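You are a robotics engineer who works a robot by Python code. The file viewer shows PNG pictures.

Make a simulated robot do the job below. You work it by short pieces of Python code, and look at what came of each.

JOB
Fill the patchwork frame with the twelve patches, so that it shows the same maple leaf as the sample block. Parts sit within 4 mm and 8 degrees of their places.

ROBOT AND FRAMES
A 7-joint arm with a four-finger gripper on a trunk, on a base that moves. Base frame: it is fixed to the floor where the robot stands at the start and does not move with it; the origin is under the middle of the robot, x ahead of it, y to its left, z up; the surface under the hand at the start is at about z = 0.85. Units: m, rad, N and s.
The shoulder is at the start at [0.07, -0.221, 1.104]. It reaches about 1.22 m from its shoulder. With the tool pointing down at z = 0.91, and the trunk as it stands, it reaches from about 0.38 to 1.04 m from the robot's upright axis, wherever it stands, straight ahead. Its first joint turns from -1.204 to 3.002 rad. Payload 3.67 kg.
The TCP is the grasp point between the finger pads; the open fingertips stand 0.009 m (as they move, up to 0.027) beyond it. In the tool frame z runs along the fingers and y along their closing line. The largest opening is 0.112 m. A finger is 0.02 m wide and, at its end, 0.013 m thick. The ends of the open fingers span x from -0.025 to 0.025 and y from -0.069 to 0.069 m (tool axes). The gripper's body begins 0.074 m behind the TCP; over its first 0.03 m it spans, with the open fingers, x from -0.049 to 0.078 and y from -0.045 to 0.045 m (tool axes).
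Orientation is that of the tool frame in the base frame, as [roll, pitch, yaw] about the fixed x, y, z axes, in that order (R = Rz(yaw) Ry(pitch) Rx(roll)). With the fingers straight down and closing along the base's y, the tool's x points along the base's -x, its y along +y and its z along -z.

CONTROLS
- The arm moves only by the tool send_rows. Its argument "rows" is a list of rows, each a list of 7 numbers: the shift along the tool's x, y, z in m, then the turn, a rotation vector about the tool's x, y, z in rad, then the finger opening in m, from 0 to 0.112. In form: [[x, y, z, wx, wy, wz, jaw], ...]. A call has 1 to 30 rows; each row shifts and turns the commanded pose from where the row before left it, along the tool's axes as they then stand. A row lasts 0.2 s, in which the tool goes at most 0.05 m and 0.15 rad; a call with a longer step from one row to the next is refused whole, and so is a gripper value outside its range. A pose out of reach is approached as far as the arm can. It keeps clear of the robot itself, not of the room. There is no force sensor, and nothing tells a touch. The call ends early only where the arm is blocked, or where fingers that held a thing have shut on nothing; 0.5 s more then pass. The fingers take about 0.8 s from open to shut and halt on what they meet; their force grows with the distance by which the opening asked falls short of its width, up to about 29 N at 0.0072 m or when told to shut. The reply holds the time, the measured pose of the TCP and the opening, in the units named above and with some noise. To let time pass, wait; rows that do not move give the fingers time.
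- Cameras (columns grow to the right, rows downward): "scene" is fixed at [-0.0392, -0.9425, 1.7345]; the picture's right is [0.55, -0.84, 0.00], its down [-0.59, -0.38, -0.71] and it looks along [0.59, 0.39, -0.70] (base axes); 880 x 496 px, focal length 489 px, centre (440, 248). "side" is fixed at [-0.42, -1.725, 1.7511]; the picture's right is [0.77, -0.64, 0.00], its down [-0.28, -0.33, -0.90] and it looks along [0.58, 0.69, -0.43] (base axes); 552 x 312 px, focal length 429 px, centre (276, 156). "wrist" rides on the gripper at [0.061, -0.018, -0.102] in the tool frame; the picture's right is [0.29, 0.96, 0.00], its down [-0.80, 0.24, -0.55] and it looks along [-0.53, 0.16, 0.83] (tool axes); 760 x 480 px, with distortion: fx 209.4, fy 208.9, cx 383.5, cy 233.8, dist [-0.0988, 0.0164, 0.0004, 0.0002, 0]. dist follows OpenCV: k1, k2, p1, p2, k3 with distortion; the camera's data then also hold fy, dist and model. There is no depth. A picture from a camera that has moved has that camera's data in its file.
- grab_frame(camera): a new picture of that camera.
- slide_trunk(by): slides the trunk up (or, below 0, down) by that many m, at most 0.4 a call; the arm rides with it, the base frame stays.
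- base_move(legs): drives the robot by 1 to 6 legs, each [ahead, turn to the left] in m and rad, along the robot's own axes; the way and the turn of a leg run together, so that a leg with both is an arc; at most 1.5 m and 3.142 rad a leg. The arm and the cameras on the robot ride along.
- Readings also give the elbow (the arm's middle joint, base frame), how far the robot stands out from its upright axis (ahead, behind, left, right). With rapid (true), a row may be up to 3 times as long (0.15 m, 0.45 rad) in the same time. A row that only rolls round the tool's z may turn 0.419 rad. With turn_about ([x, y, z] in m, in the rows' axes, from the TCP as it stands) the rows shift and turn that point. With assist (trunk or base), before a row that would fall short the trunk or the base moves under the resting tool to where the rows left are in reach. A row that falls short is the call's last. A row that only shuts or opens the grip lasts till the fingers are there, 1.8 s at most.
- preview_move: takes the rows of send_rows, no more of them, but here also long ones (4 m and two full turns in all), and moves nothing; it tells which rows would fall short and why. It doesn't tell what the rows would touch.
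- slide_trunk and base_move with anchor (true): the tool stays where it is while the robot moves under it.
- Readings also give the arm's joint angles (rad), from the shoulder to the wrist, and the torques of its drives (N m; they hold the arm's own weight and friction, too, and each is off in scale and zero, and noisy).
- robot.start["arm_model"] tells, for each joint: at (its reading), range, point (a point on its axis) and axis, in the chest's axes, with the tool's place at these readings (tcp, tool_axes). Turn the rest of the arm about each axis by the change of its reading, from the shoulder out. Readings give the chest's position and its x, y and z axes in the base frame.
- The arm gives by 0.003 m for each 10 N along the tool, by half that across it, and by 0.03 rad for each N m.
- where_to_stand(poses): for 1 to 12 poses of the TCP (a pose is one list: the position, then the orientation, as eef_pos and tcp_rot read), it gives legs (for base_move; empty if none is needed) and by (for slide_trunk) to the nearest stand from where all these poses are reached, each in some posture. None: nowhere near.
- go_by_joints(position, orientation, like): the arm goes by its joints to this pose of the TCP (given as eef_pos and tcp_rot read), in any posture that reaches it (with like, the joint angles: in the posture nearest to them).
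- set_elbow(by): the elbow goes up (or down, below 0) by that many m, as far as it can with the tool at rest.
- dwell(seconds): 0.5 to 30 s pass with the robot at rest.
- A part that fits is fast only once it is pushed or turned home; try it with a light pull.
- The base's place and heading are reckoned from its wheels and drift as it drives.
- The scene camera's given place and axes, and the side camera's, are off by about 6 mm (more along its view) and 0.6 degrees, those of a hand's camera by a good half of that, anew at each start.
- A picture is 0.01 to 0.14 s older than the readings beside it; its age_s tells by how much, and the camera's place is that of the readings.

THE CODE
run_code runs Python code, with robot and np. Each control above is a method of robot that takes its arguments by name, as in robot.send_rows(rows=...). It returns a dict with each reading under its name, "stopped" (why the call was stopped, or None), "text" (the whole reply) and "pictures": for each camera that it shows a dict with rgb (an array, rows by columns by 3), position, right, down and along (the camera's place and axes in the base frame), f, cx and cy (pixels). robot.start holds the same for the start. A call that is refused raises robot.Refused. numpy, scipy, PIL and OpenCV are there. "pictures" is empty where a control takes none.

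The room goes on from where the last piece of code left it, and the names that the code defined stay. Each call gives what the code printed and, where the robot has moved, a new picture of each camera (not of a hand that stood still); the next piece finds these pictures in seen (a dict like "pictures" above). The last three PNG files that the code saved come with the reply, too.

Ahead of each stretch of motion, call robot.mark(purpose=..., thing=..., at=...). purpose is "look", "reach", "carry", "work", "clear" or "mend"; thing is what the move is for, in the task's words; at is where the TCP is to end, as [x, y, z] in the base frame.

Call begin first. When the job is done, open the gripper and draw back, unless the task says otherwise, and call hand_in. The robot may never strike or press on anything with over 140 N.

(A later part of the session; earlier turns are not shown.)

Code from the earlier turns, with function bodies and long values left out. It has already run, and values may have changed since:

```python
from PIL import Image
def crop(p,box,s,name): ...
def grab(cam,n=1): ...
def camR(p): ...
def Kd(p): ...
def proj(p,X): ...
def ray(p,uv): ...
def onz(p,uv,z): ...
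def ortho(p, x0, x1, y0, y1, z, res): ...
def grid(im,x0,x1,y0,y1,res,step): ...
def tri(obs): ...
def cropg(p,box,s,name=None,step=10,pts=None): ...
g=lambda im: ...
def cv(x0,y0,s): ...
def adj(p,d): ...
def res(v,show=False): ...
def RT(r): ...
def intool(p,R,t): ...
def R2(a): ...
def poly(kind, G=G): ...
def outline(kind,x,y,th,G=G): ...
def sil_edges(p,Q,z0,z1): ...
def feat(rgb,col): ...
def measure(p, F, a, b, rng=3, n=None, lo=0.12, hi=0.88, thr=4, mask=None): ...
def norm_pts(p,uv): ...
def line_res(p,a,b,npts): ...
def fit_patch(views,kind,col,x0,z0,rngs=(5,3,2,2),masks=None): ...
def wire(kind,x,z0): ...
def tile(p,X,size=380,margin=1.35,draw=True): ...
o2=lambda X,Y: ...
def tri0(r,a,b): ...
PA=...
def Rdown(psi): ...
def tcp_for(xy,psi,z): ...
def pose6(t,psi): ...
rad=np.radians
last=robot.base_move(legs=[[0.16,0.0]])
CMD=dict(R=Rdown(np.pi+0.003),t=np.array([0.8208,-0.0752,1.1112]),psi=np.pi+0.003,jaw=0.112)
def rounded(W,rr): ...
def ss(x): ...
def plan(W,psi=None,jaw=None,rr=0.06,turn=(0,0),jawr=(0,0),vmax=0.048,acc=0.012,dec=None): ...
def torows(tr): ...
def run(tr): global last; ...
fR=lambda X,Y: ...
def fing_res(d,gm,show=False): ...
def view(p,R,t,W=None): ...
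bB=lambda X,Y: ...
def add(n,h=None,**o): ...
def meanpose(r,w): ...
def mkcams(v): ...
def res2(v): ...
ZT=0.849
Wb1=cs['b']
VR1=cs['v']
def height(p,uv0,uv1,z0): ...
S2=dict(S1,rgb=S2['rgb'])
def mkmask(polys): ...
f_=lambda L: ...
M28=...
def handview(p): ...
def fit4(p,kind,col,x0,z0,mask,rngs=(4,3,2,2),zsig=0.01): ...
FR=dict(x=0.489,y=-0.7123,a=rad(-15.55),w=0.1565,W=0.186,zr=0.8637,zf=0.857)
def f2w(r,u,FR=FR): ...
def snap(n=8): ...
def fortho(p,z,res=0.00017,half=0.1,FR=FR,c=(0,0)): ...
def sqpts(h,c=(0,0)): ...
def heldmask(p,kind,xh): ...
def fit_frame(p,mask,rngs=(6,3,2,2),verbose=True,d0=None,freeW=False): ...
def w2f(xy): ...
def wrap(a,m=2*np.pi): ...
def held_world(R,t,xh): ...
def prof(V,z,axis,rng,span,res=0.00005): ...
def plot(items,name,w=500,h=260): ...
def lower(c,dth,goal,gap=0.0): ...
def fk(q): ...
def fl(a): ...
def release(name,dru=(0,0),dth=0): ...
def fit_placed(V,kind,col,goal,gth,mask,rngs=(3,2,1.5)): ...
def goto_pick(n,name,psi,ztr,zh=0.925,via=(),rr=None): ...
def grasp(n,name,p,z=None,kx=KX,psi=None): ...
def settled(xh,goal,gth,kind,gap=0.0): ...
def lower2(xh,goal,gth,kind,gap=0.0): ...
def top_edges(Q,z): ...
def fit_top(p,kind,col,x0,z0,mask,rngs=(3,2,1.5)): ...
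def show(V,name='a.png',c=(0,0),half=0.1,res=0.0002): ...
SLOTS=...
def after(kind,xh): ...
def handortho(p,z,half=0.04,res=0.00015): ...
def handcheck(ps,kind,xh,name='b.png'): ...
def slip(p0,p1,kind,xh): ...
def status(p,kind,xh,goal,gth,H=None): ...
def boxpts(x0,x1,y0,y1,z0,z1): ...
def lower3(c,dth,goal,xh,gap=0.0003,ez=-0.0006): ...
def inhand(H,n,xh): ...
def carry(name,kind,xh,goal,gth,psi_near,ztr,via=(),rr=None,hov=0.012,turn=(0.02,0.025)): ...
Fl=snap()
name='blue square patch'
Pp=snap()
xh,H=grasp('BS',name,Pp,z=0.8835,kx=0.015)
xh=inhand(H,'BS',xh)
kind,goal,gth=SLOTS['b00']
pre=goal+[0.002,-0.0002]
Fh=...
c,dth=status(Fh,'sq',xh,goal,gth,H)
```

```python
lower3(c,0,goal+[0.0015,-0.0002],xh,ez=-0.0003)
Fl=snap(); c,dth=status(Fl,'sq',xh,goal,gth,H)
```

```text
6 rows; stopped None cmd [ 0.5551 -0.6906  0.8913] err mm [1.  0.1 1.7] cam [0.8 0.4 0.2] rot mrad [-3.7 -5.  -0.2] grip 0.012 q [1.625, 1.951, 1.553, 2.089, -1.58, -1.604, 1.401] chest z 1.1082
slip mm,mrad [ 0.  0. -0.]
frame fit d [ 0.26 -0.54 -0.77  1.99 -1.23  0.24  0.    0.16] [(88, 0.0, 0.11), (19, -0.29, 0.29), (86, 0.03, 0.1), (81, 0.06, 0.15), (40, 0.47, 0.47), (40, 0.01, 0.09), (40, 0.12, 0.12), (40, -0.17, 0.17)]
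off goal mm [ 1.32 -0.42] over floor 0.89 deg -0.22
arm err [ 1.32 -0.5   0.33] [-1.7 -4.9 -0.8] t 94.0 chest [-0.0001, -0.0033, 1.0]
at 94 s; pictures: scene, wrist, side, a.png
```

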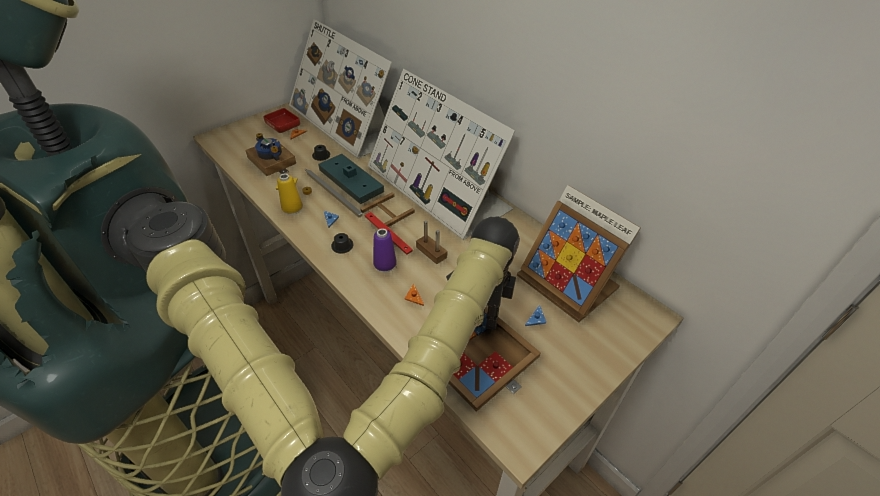

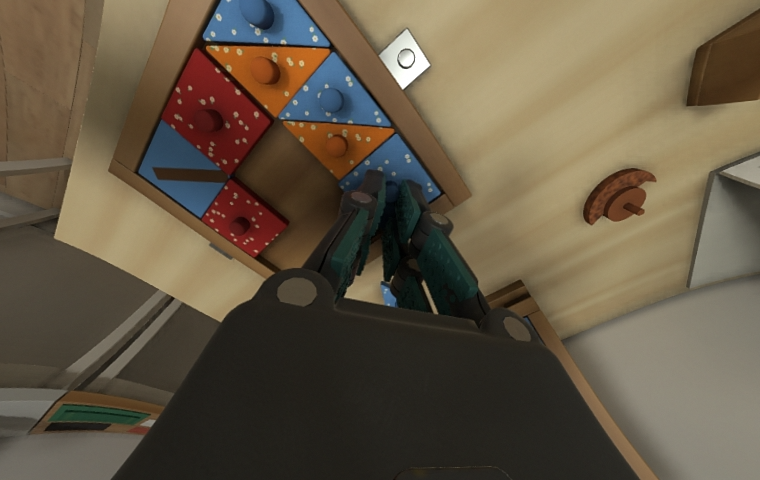

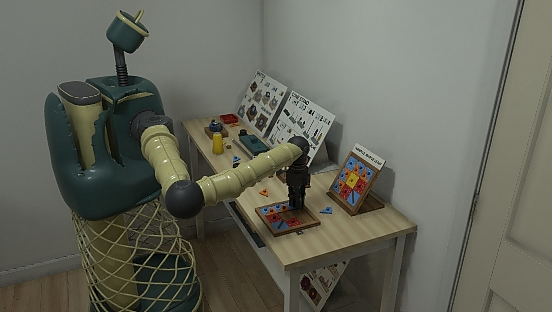

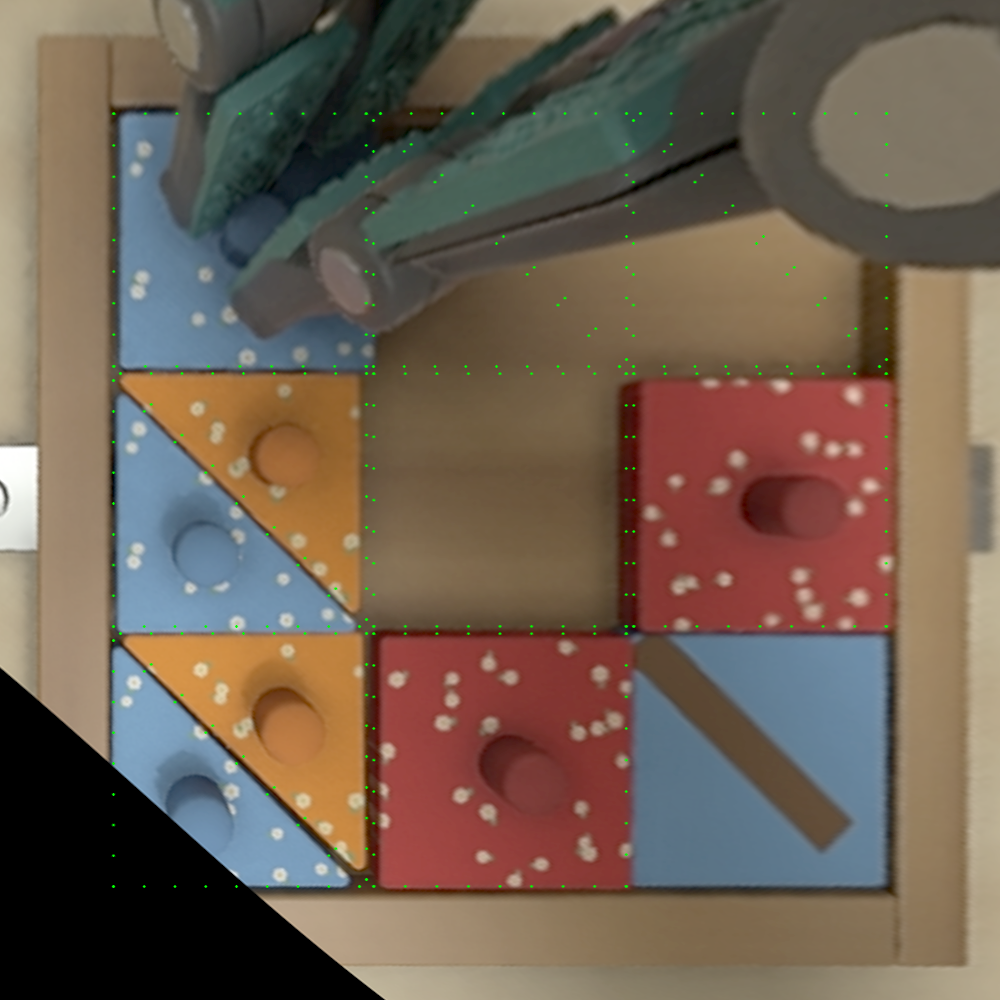

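```python
release(name,(-0.0021,0.0004))
V=after('sq',xh)
name='yellow square patch'
OFF=np.array([0.002,-0.0005,-0.0005])
goto_pick('Y',name,rad(178),1.025,rr=[(0.12,0.17),(0.09,0.095)])
Pp=snap(); print(last['elbow'])
Vp=view(Pp,Pp['R'],Pp['t'])
x,e,m=fit4(Vp,'sq','y',PA['Y'][2],ZT,M28,rngs=(7,4,2,2),zsig=0.0007); print(x,e,m)
Image.fromarray(g(np.hstack([tile(Vp,wire('sq',x[:3],x[3]),500,1.2,d) for d in (0,1)]))).save('b.png')
```

```text
2 rows; stopped None cmd [ 0.556  -0.6887  0.8913] err mm [1.6 0.8 1.2] cam [-0.9 -0.4  0.4] rot mrad [-2.4 -2.4 -2.2] grip 0.0126 q [1.623, 1.95, 1.552, 2.087, -1.578, -1.604, 1.403] chest z 1.1077
1 rows; stopped None cmd [ 0.556  -0.6887  0.8913] err mm [1.3 0.3 1.1] cam [0.3 0.5 2.1] rot mrad [-5.6 -5.6 -2.2] grip 0.0206 q [1.623, 1.95, 1.55, 2.087, -1.58, -1.6, 1.403] chest z 1.107
frame fit d [ 0.93 -0.09 -1.35  2.25 -0.94  1.08  0.    0.18] [(89, -0.01, 0.12), (17, -0.3, 0.3), (87, 0.01, 0.11), (82, 0.01, 0.12), (40, 0.43, 0.43), (40, -0.04, 0.09), (40, 0.09, 0.12), (40, -0.08, 0.11)]
arm err [1.91 0.02 0.47]
23 rows; stopped None cmd [0.6914 0.0297 0.925 ] err mm [-0.1 -0.1 -0.1] cam [-1.  -0.3 -1.5] rot mrad [-0.7 -3.   0.3] grip 0.0262 q [1.573, 0.531, 1.656, 2.194, -1.524, -1.641, 1.702] chest z 1.1074
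[0.7003, -0.4493, 1.1118]
[0.6759 0.0306 0.5458 0.8506] 0.17 [41, 50, 60, 10]
at 101 s; pictures: scene, wrist, side, a.png, b.png
```

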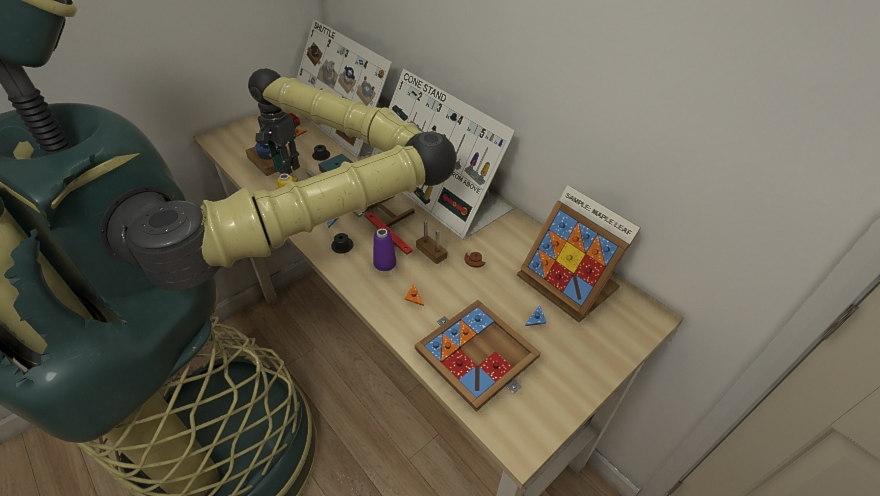

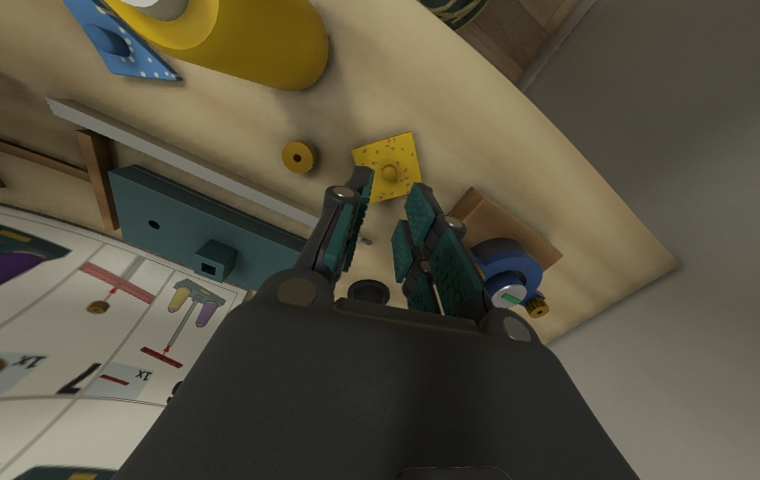

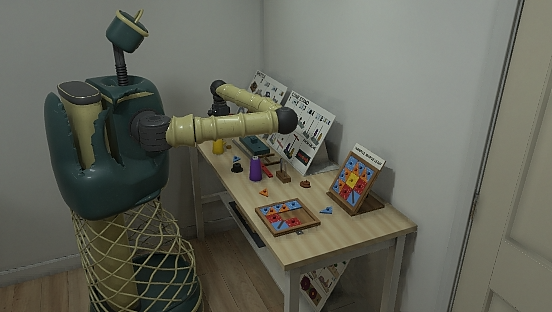

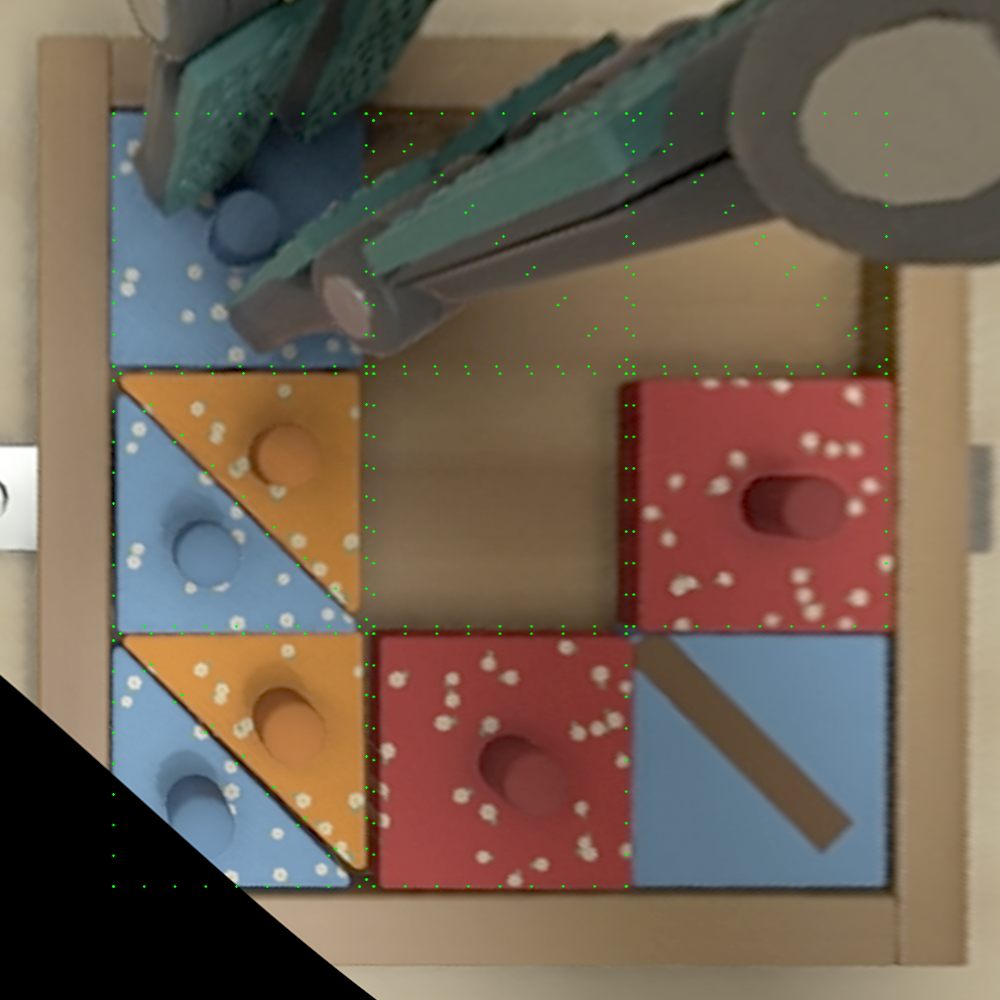

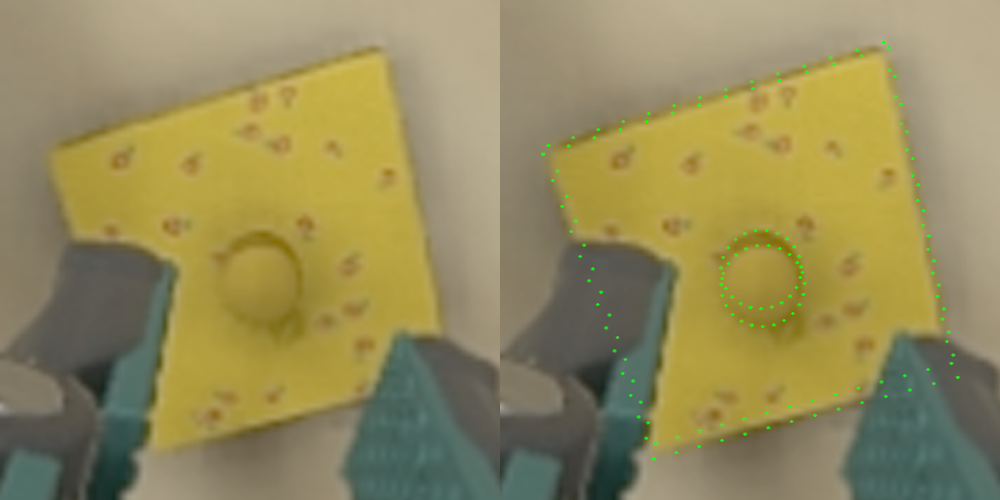

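```python
xh,H=grasp('Y',name,Pp,z=0.8842,kx=0.015); xh=inhand(H,'Y',xh)
OFF=np.array([0.0015,0.001,-0.0003])
kind,goal,gth=SLOTS['y11']; pre=goal+[0,0.0008]
Fh=carry(name,'sq',xh,pre,gth,rad(130),1.03,rr=[(0.09,0.07),(0.15,0.112)],turn=(0.13,0.04))
c,dth=status(Fh,'sq',xh,goal,gth,H); handcheck([H,Fh],'sq',xh); print(last['elbow'])
```

```text
patch [0.6759 0.0306 0.5458 0.8506] 0.17 [41, 50, 60, 10] move [ -0.1   0.6 -40.8]
6 rows; stopped None cmd [0.6913 0.0304 0.8842] err mm [-1.1  0.2 -0.5] cam [-1.6 -0.7 -0.5] rot mrad [-0.7 -3.   0.3] grip 0.0123 q [1.555, 0.531, 1.604, 2.196, -1.569, -1.6, 1.705] chest z 1.0983
in hand [ 0.0144 -0.     -2.5679 -0.033 ] 0.1 [0, 53, 60, 16] turned -0.4
xh [ 0.0143 -0.0003 -2.5675 -0.0345] 0.12 [0, 54, 60, 19]
27 rows; stopped None cmd [ 0.4975 -0.7244  0.9028] err mm [-3.2 -0.2 -0.4] cam [-3.7 -0.8  0.1] rot mrad [-2.4  2.7  4.9] grip 0.0123 q [1.574, 2.073, 1.62, 2.098, -1.553, -1.62, 0.871] chest z 1.1046
slip mm,mrad [-0.08  0.06 -3.23]
frame fit d [ 2.04 -0.47 -0.42  0.32 -1.24  2.32  0.    0.28] [(87, -0.02, 0.13), (38, -0.12, 0.12), (113, 0.0, 0.1), (88, 0.04, 0.11), (40, 0.11, 0.11), (40, 0.08, 0.08), (40, 0.03, 0.11), (40, -0.12, 0.24)]
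off goal mm [ 2.99 -1.65] over floor 11.69 deg 0.05
arm err [-1.51 -0.98 -0.61] [-2.4  2.6  7.1] t 109.7 chest [0.0, -0.0058, 1.0]
[0.0174, -0.697, 1.1059]
at 110 s; pictures: scene, wrist, side, a.png, b.png
```

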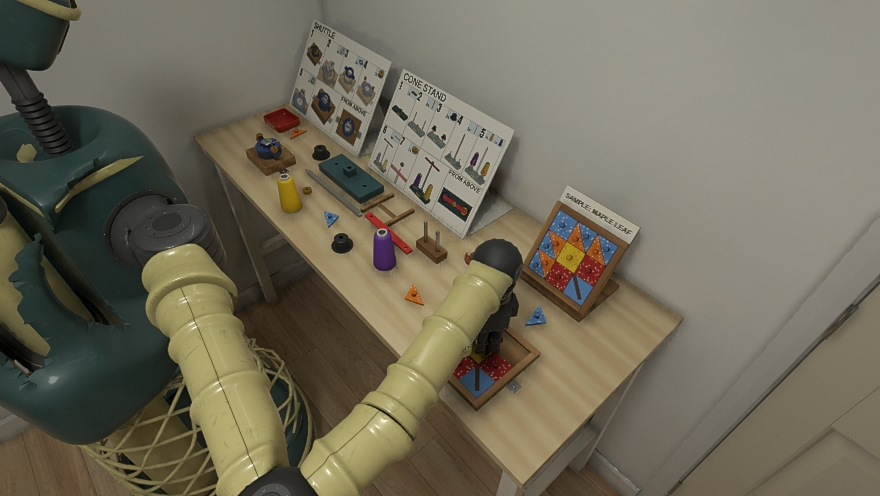

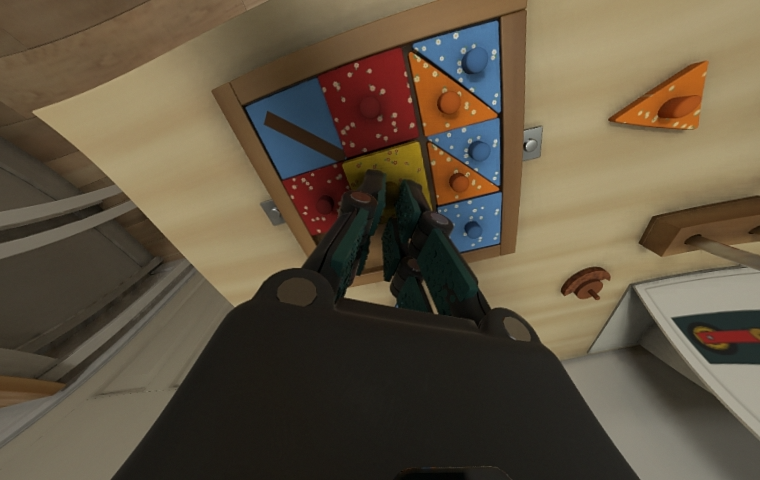

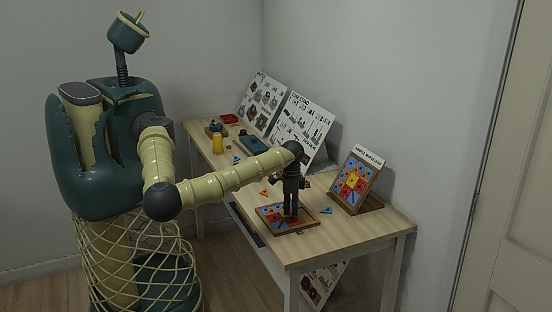

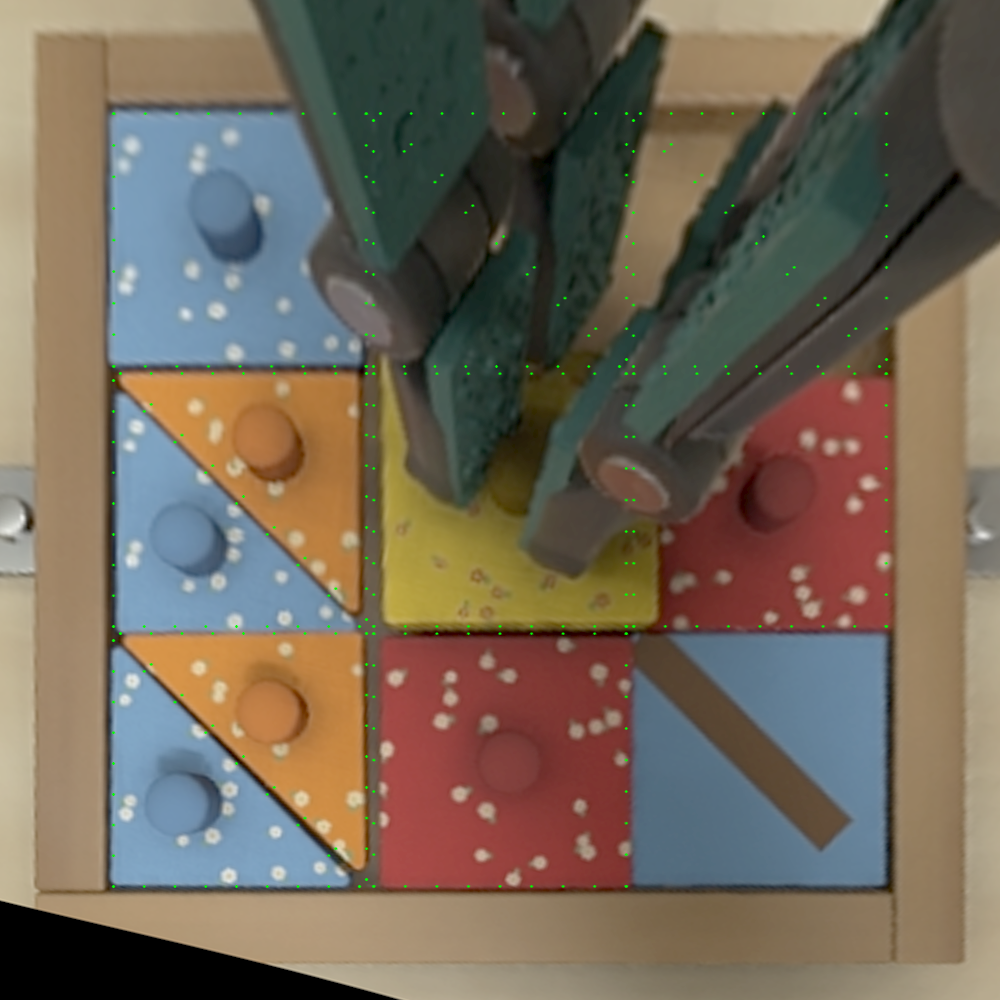

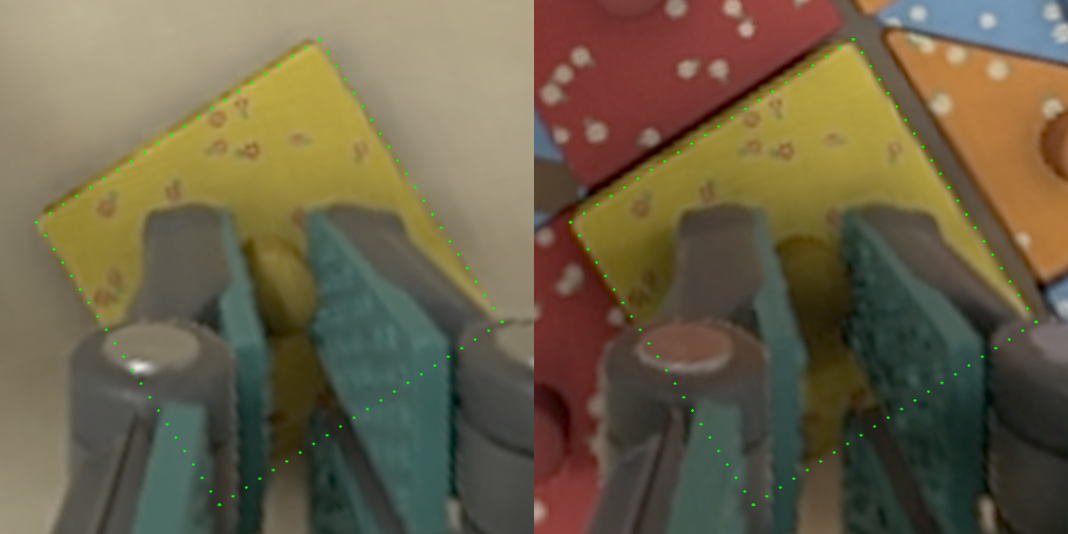

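```python
lower3(c,0,goal+[0.0003,0.0003],xh,ez=0.0)
Fl=snap(); c,dth=status(Fl,'sq',xh,goal,gth,H)
```

```text
6 rows; stopped None cmd [ 0.5001 -0.7224  0.8908] err mm [ 1.2 -0.8  2. ] cam [-0.6 -2.3  1.4] rot mrad [-0.9  4.   4.9] grip 0.012 q [1.569, 2.061, 1.593, 2.086, -1.564, -1.592, 0.871] chest z 1.1044
slip mm,mrad [-0.09  0.04 -2.78]
frame fit d [ 1.77 -0.45 -1.35  1.38 -2.38  1.82  0.    0.17] [(91, -0.0, 0.14), (38, -0.13, 0.16), (108, -0.03, 0.1), (67, 0.27, 0.29), (40, 0.22, 0.22), (40, 0.14, 0.14), (40, 0.16, 0.16), (40, -0.32, 0.32)]
off goal mm [0.31 3.83] over floor 0.58 deg 0.06
arm err [ 1.89 -2.    0.26] [-0.9  3.1  6.8] t 111.1 chest [-0.0003, -0.0024, 1.0]
at 111 s; pictures: scene, wrist, side, a.png
```

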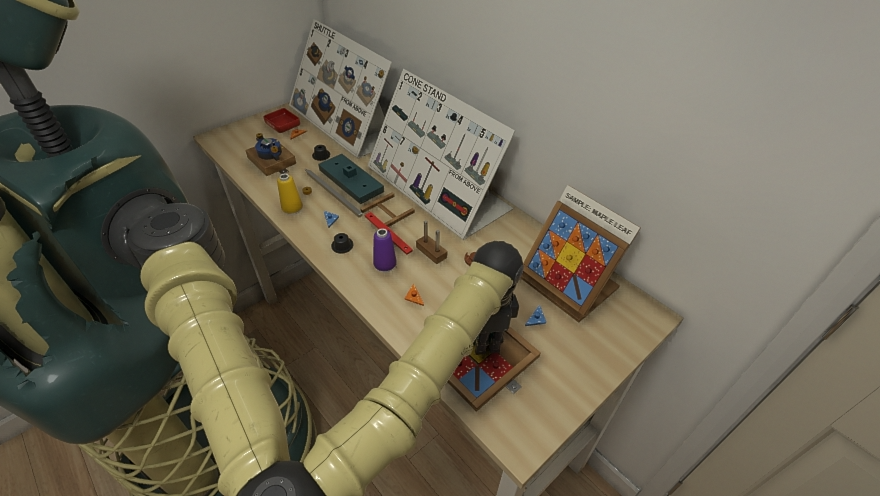

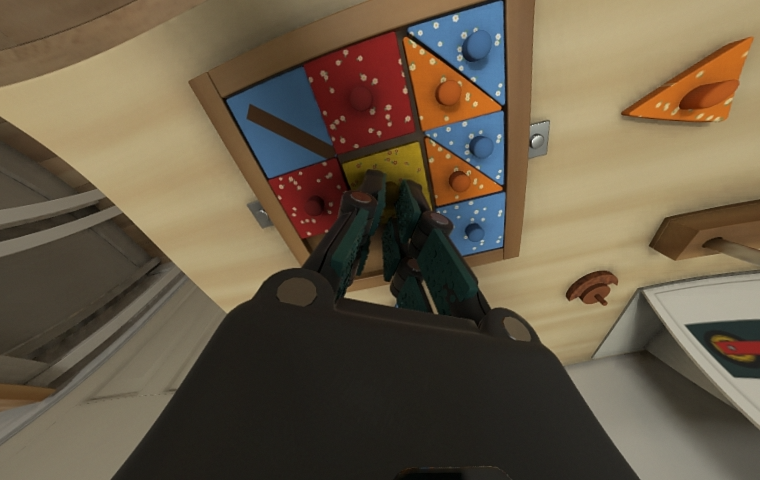

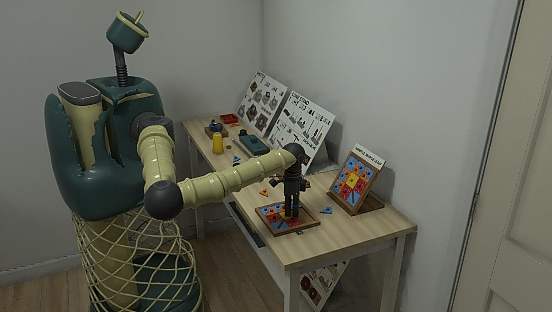

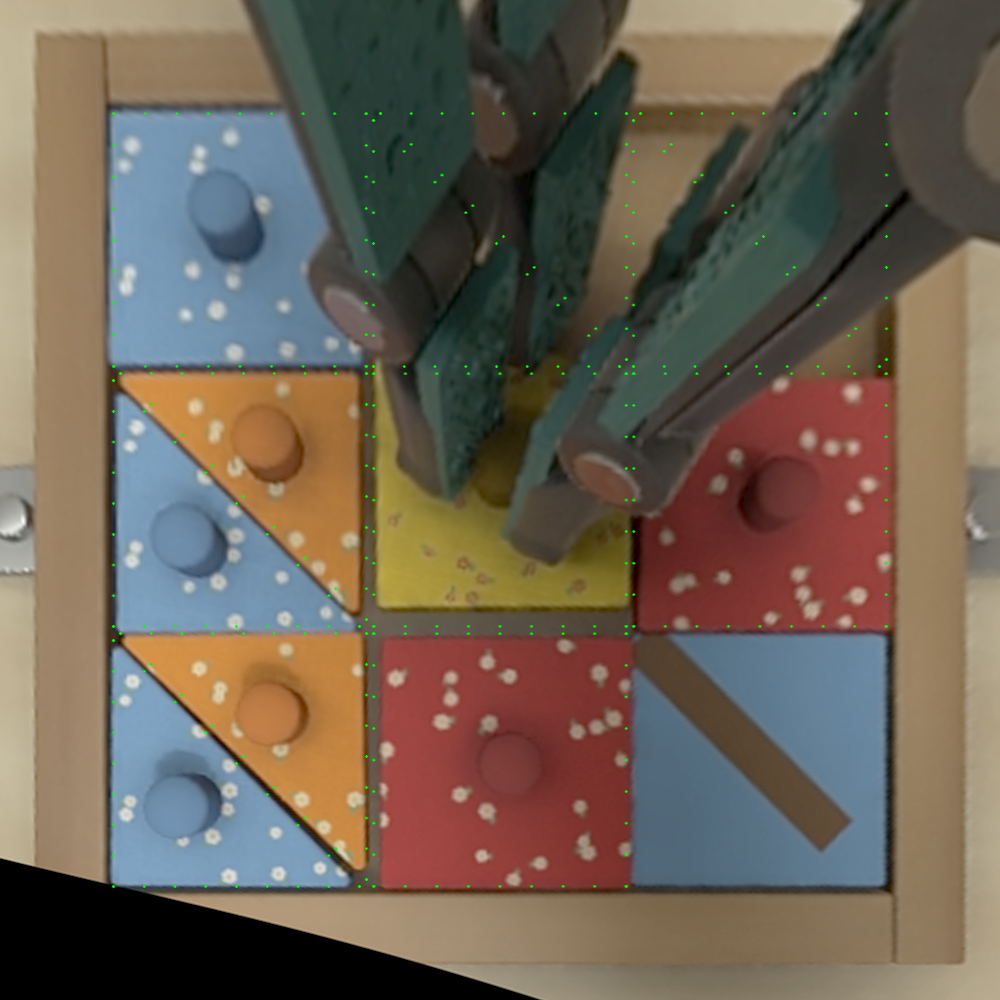

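```python
bx=(0.80,1.0,0.10,0.32)
ims=[grid(g(ortho(p,*bx,z,0.0004)),*bx,0.0004,0.02) for z in (ZT,ZT+0.018) for p in (S2,Wb1,VR1)]
Image.fromarray(np.vstack([np.hstack(ims[:3]),np.hstack(ims[3:])])).save('b.png')
```

```text
at 111 s; pictures: b.png
```

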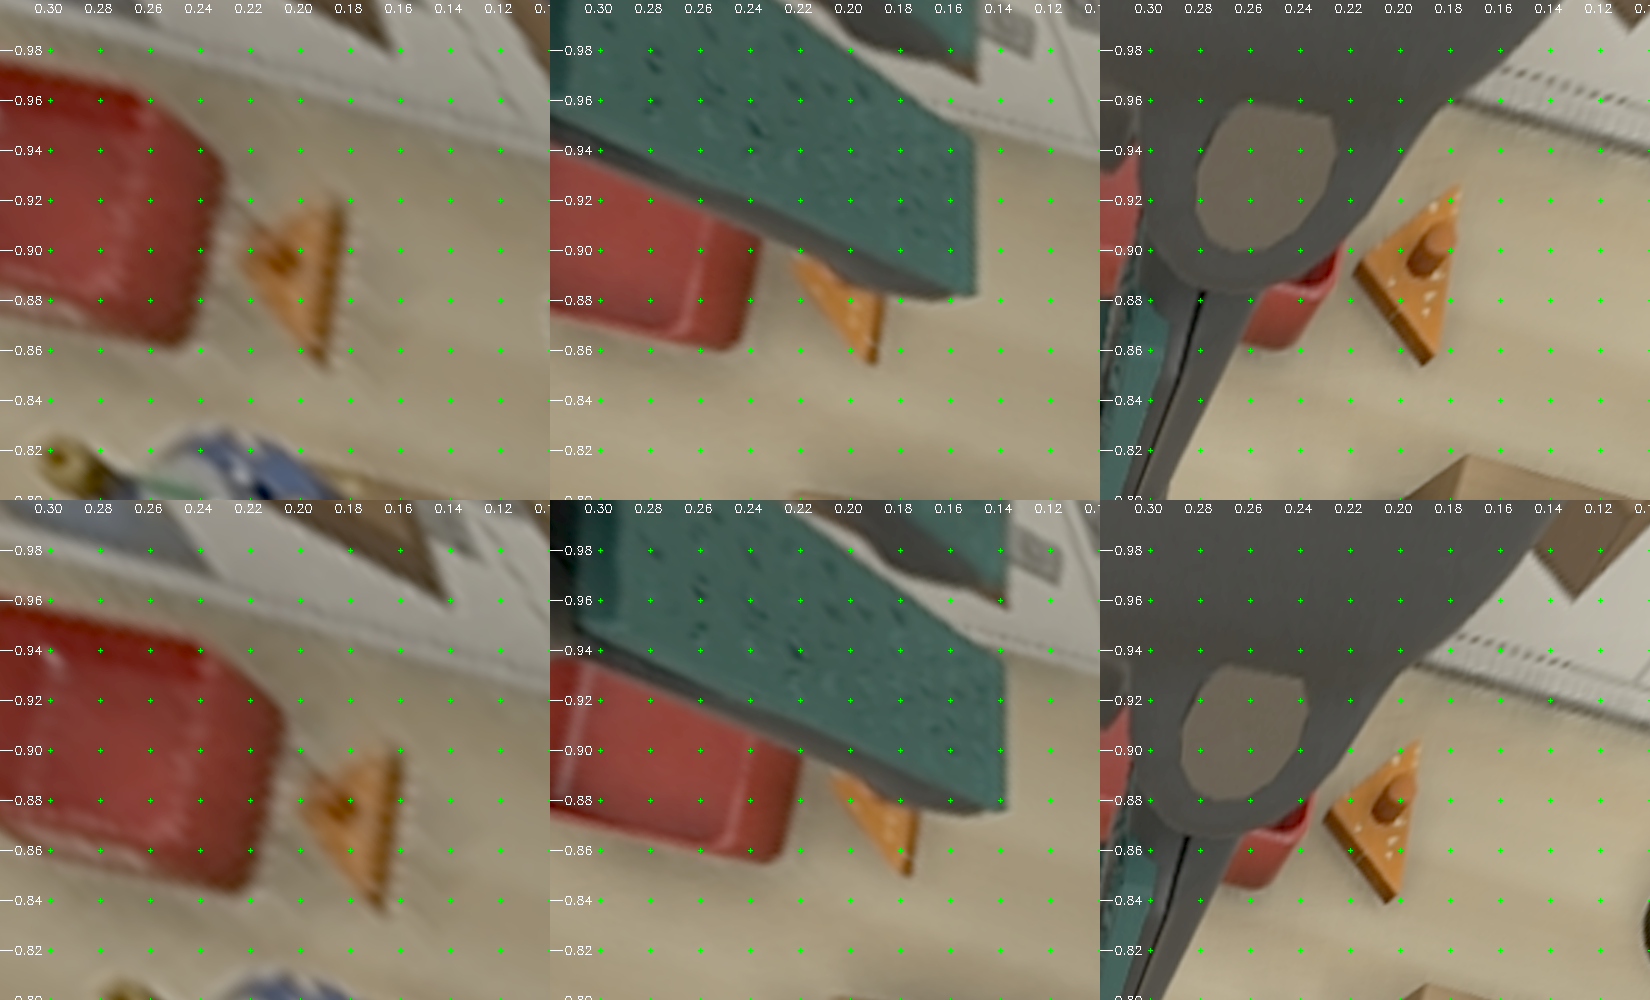

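```python
release(name,(-0.0002,-0.0046))
V=after('sq',xh)
name='orange triangle patch'
OFF=np.array([0.0015,0.0,-0.0005])
goto_pick('O1',name,rad(130),1.025,rr=[(0.12,0.17),(0.2,0.095)])
Pp=snap(); print(last['elbow'])
```

```text
2 rows; stopped None cmd [ 0.4957 -0.7209  0.8908] err mm [1.6 0.9 1.3] cam [ 1.3 -1.4  0.7] rot mrad [-1.1  1.2  4.9] grip 0.012 q [1.569, 2.072, 1.592, 2.091, -1.562, -1.588, 0.867] chest z 1.1049
1 rows; stopped None cmd [ 0.4957 -0.7209  0.8908] err mm [1.8 0.  1.8] cam [ 1.  -0.   1.6] rot mrad [ 0.4  1.1 -1.1] grip 0.0202 q [1.569, 2.073, 1.592, 2.091, -1.56, -1.588, 0.873] chest z 1.1049
frame fit d [-0.15 -0.82 -1.29  0.56 -0.97 -0.56  0.    0.22] [(82, -0.06, 0.19), (30, -0.04, 0.06), (110, -0.03, 0.12), (81, 0.12, 0.2), (40, 0.12, 0.12), (40, 0.13, 0.13), (40, 0.1, 0.12), (40, -0.23, 0.23)]
arm err [ 1.15 -0.88  0.4 ]
28 rows; stopped None cmd [0.8951 0.185  0.925 ] err mm [1.  2.3 0.1] cam [ 0.5  0.9 -1.1] rot mrad [-1.5  3.4  3.1] grip 0.0261 q [1.644, 0.173, 1.555, 1.506, -1.497, -1.571, 2.208] chest z 1.1057
[0.751, -0.2726, 1.1404]
at 118 s; pictures: scene, wrist, side, a.png
```

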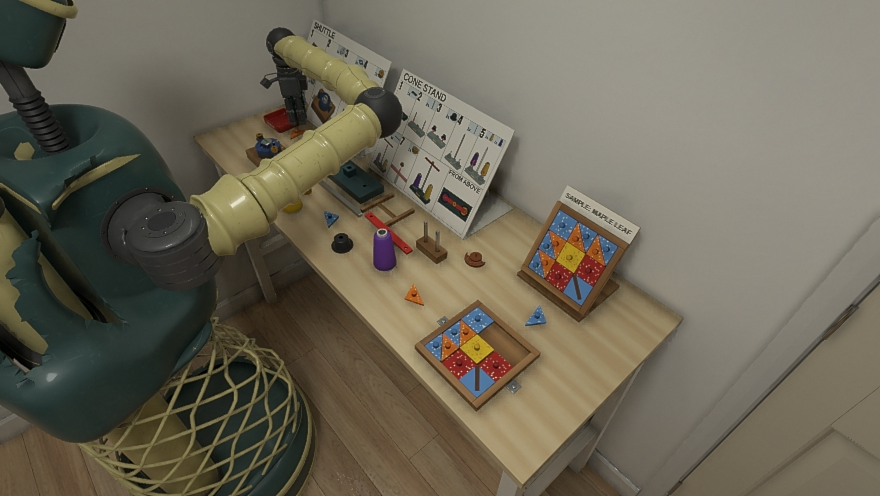

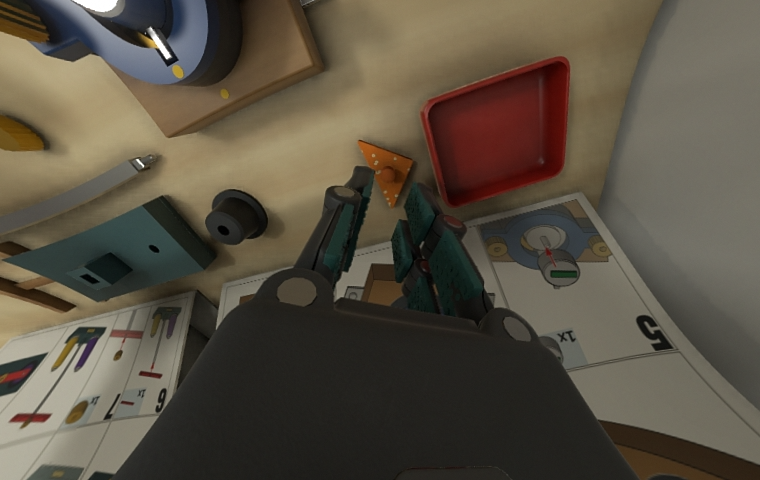

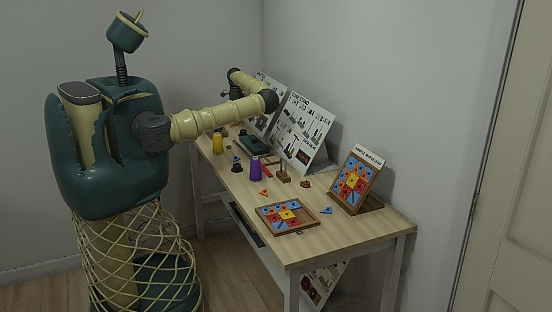

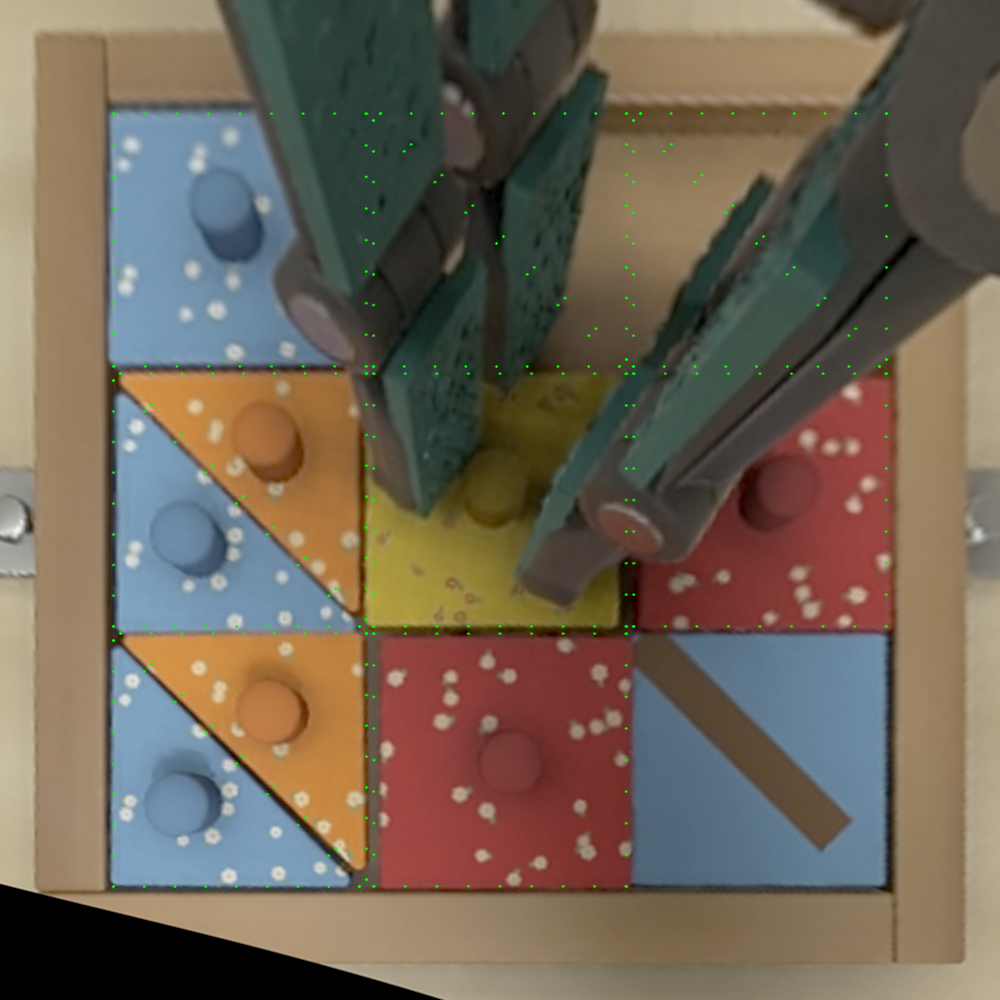

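```python
def carry(name,kind,xh,goal,gth,psi_near,ztr,via=(),rr=None,hov=0.012,turn=(0.02,0.025)):
    per=np.pi/2 if kind=='sq' else 2*np.pi
    psi=psi_near+wrap(gth-xh[2]-0.003-psi_near,per)
    h=np.r_[f2w(*goal)-R2(psi)@xh[:2],FR['zf']+hov-xh[3]]-OFF
    robot.mark(purpose='carry',thing=name,at=fl(h-[0,0,hov]))
    W=[[CMD['t'][0],CMD['t'][1],ztr]]+list(via)+[[h[0],h[1],ztr],h]
    up=ztr-CMD['t'][2]-0.015; dn=ztr-h[2]-0.012
    rr=rr or [(up,up*1.2)]+[0.15]*len(via)+[(max(dn*1.3,0.04),dn)]
    for dec in (0.0055,0.0065,0.008,0.01):
        tr=plan(W,psi,rr=rr,turn=turn,dec=dec,vmax=0.0495)
        if len(tr)<=30: break
    run(tr); return snap()
xh,H=grasp('O1',name,Pp,z=0.8840,kx=0.015); xh=inhand(H,'O1',xh)
OFF=np.array([0.0012,-0.0003,-0.0003])
kind,goal,gth=SLOTS['o01']; pre=goal+[0.0012,0.0017]
Fh=carry(name,'tr',xh,pre,gth,rad(167),1.025,rr=[(0.115,0.2),(0.15,0.108)],turn=(0.1,0.04))
c,dth=status(Fh,'tr',xh,goal,gth,H); handcheck([H,Fh],'tr',xh); print(last['elbow'])
```

```text
patch [0.8878 0.1974 1.4352 0.8496] 0.17 [60, 44, 60] move [  1.7  -0.7 -41. ]
6 rows; stopped None cmd [0.8968 0.1843 0.884 ] err mm [ 1.5  0.7 -1.3] cam [ 0.3 -1.   0.7] rot mrad [0.4 1.1 1.1] grip 0.0122 q [1.593, 0.178, 1.534, 1.511, -1.545, -1.539, 2.208] chest z 1.1091
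in hand [ 0.0166 -0.0006 -0.833  -0.0338] 0.08 [60, 12, 5] turned 0.04
xh [ 0.0165 -0.0005 -0.8331 -0.0344] 0.08 [60, 12, 5]
30 rows; stopped None cmd [ 0.549  -0.7208  0.9027] err mm [ 2.4 -1.2 -0.5] cam [ 1.  -1.1 -0.2] rot mrad [-0.6  0.1  1.1] grip 0.0122 q [1.655, 1.962, 1.559, 2.037, -1.574, -1.642, 0.304] chest z 1.1066
slip mm,mrad [ 0.04  0.1  -9.83]
frame fit d [ 0.31  1.57 -0.56 -1.39  0.24  3.18  0.    0.35] [(76, 0.06, 0.15), (43, -0.21, 0.21), (116, 0.05, 0.08), 0, 0, (40, 0.08, 0.08), (12, 0.07, 0.14), 0]
off goal mm [0.61 2.27] over floor 11.36 deg -0.51
arm err [ 2.    0.37 -0.94] [-3.   0.7  3.9] t 127.6 chest [0.0001, -0.0051, 1.0]
[0.072, -0.7149, 1.0929]
at 128 s; pictures: scene, wrist, side, a.png, b.png
```

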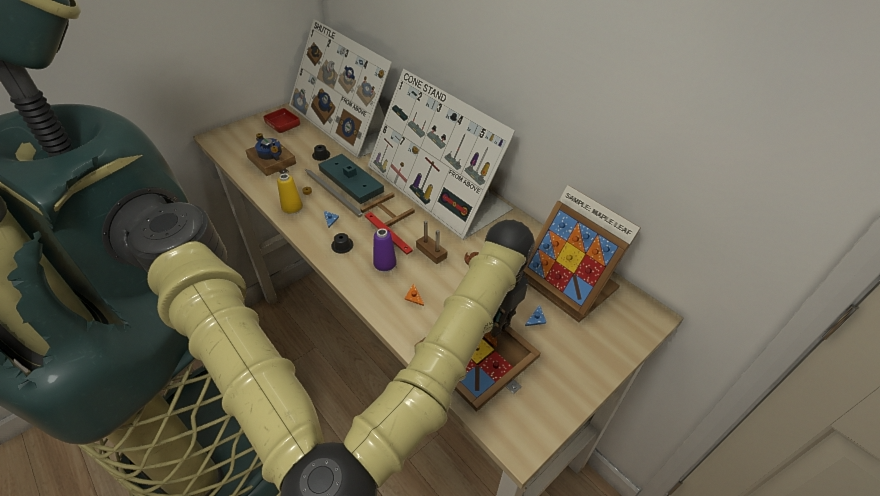

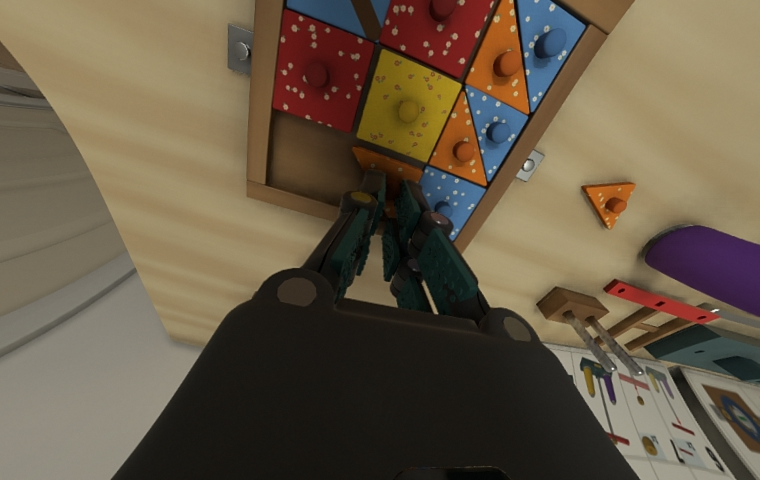

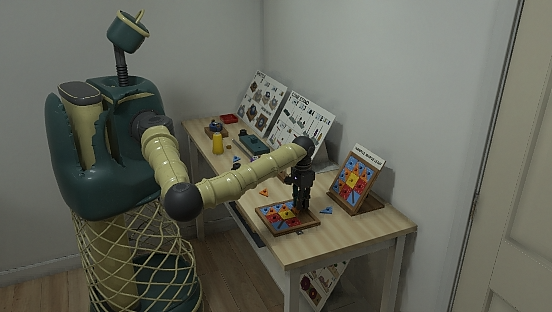

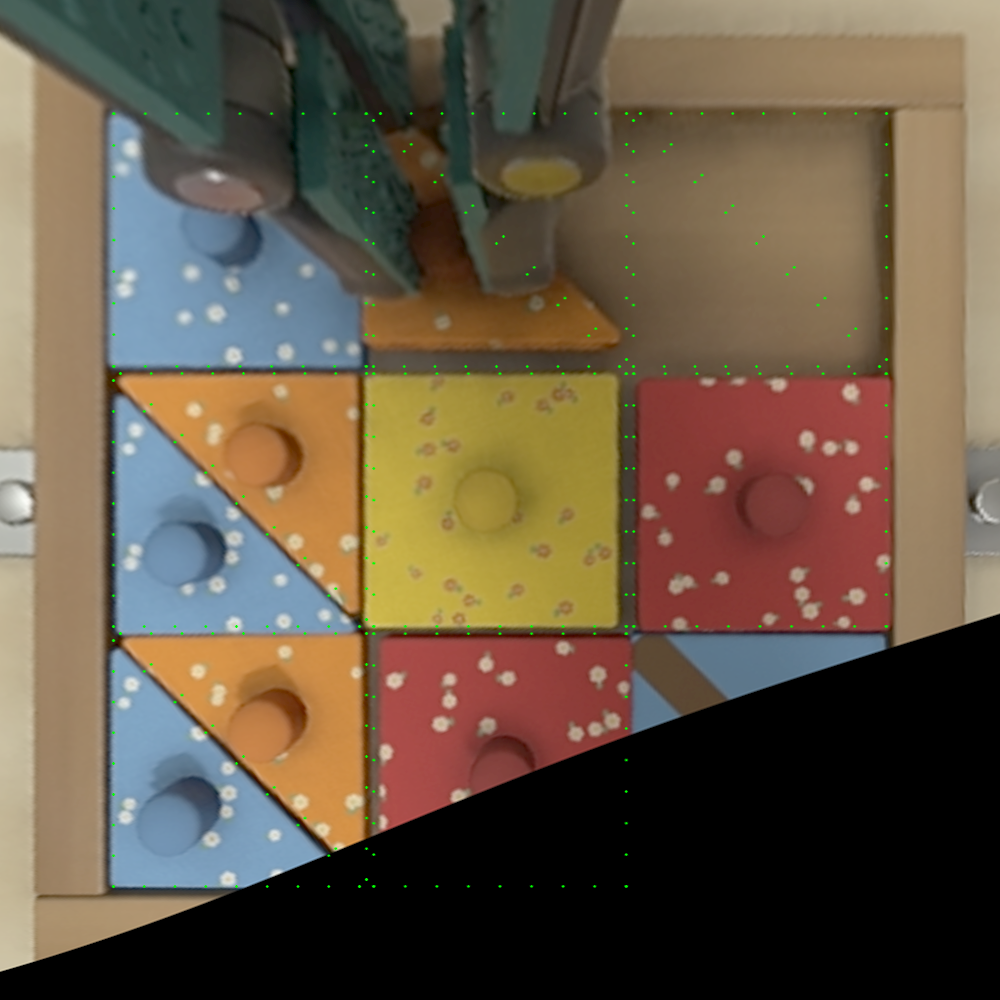

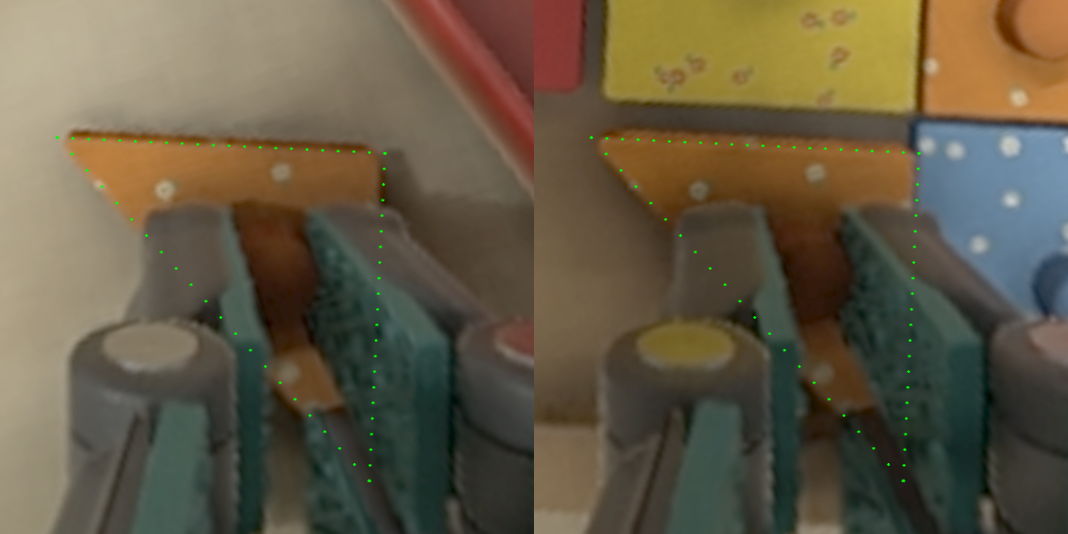

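```python
lower3(c,dth*0.3,goal+[0.0,0.0006],xh,ez=0.0)
Fl=snap(); c,dth=status(Fl,'tr',xh,goal,gth,H)
```

```text
6 rows; stopped None cmd [ 0.5475 -0.7198  0.8907] err mm [ 1.4 -1.8  2.4] cam [-0.8 -1.9  1.1] rot mrad [-3.1 -6.5 -4.6] grip 0.0122 q [1.649, 1.972, 1.541, 2.044, -1.588, -1.616, 0.304] chest z 1.1083
slip mm,mrad [-0.12  0.01 -1.82]
frame fit d [ 0.26  0.32 -0.89 -1.73  0.28  2.59  0.    0.34] [(75, 0.06, 0.11), (41, -0.25, 0.25), (115, 0.05, 0.09), 0, 0, (40, 0.07, 0.09), (10, 0.08, 0.11), 0]
off goal mm [2.37 0.54] over floor 1.22 deg -0.21
arm err [ 0.9  -1.9   1.04] [-5.7 -6.1 -1.5] t 129.0 chest [0.0, -0.0058, 1.0]
at 129 s; pictures: scene, wrist, side, a.png
```

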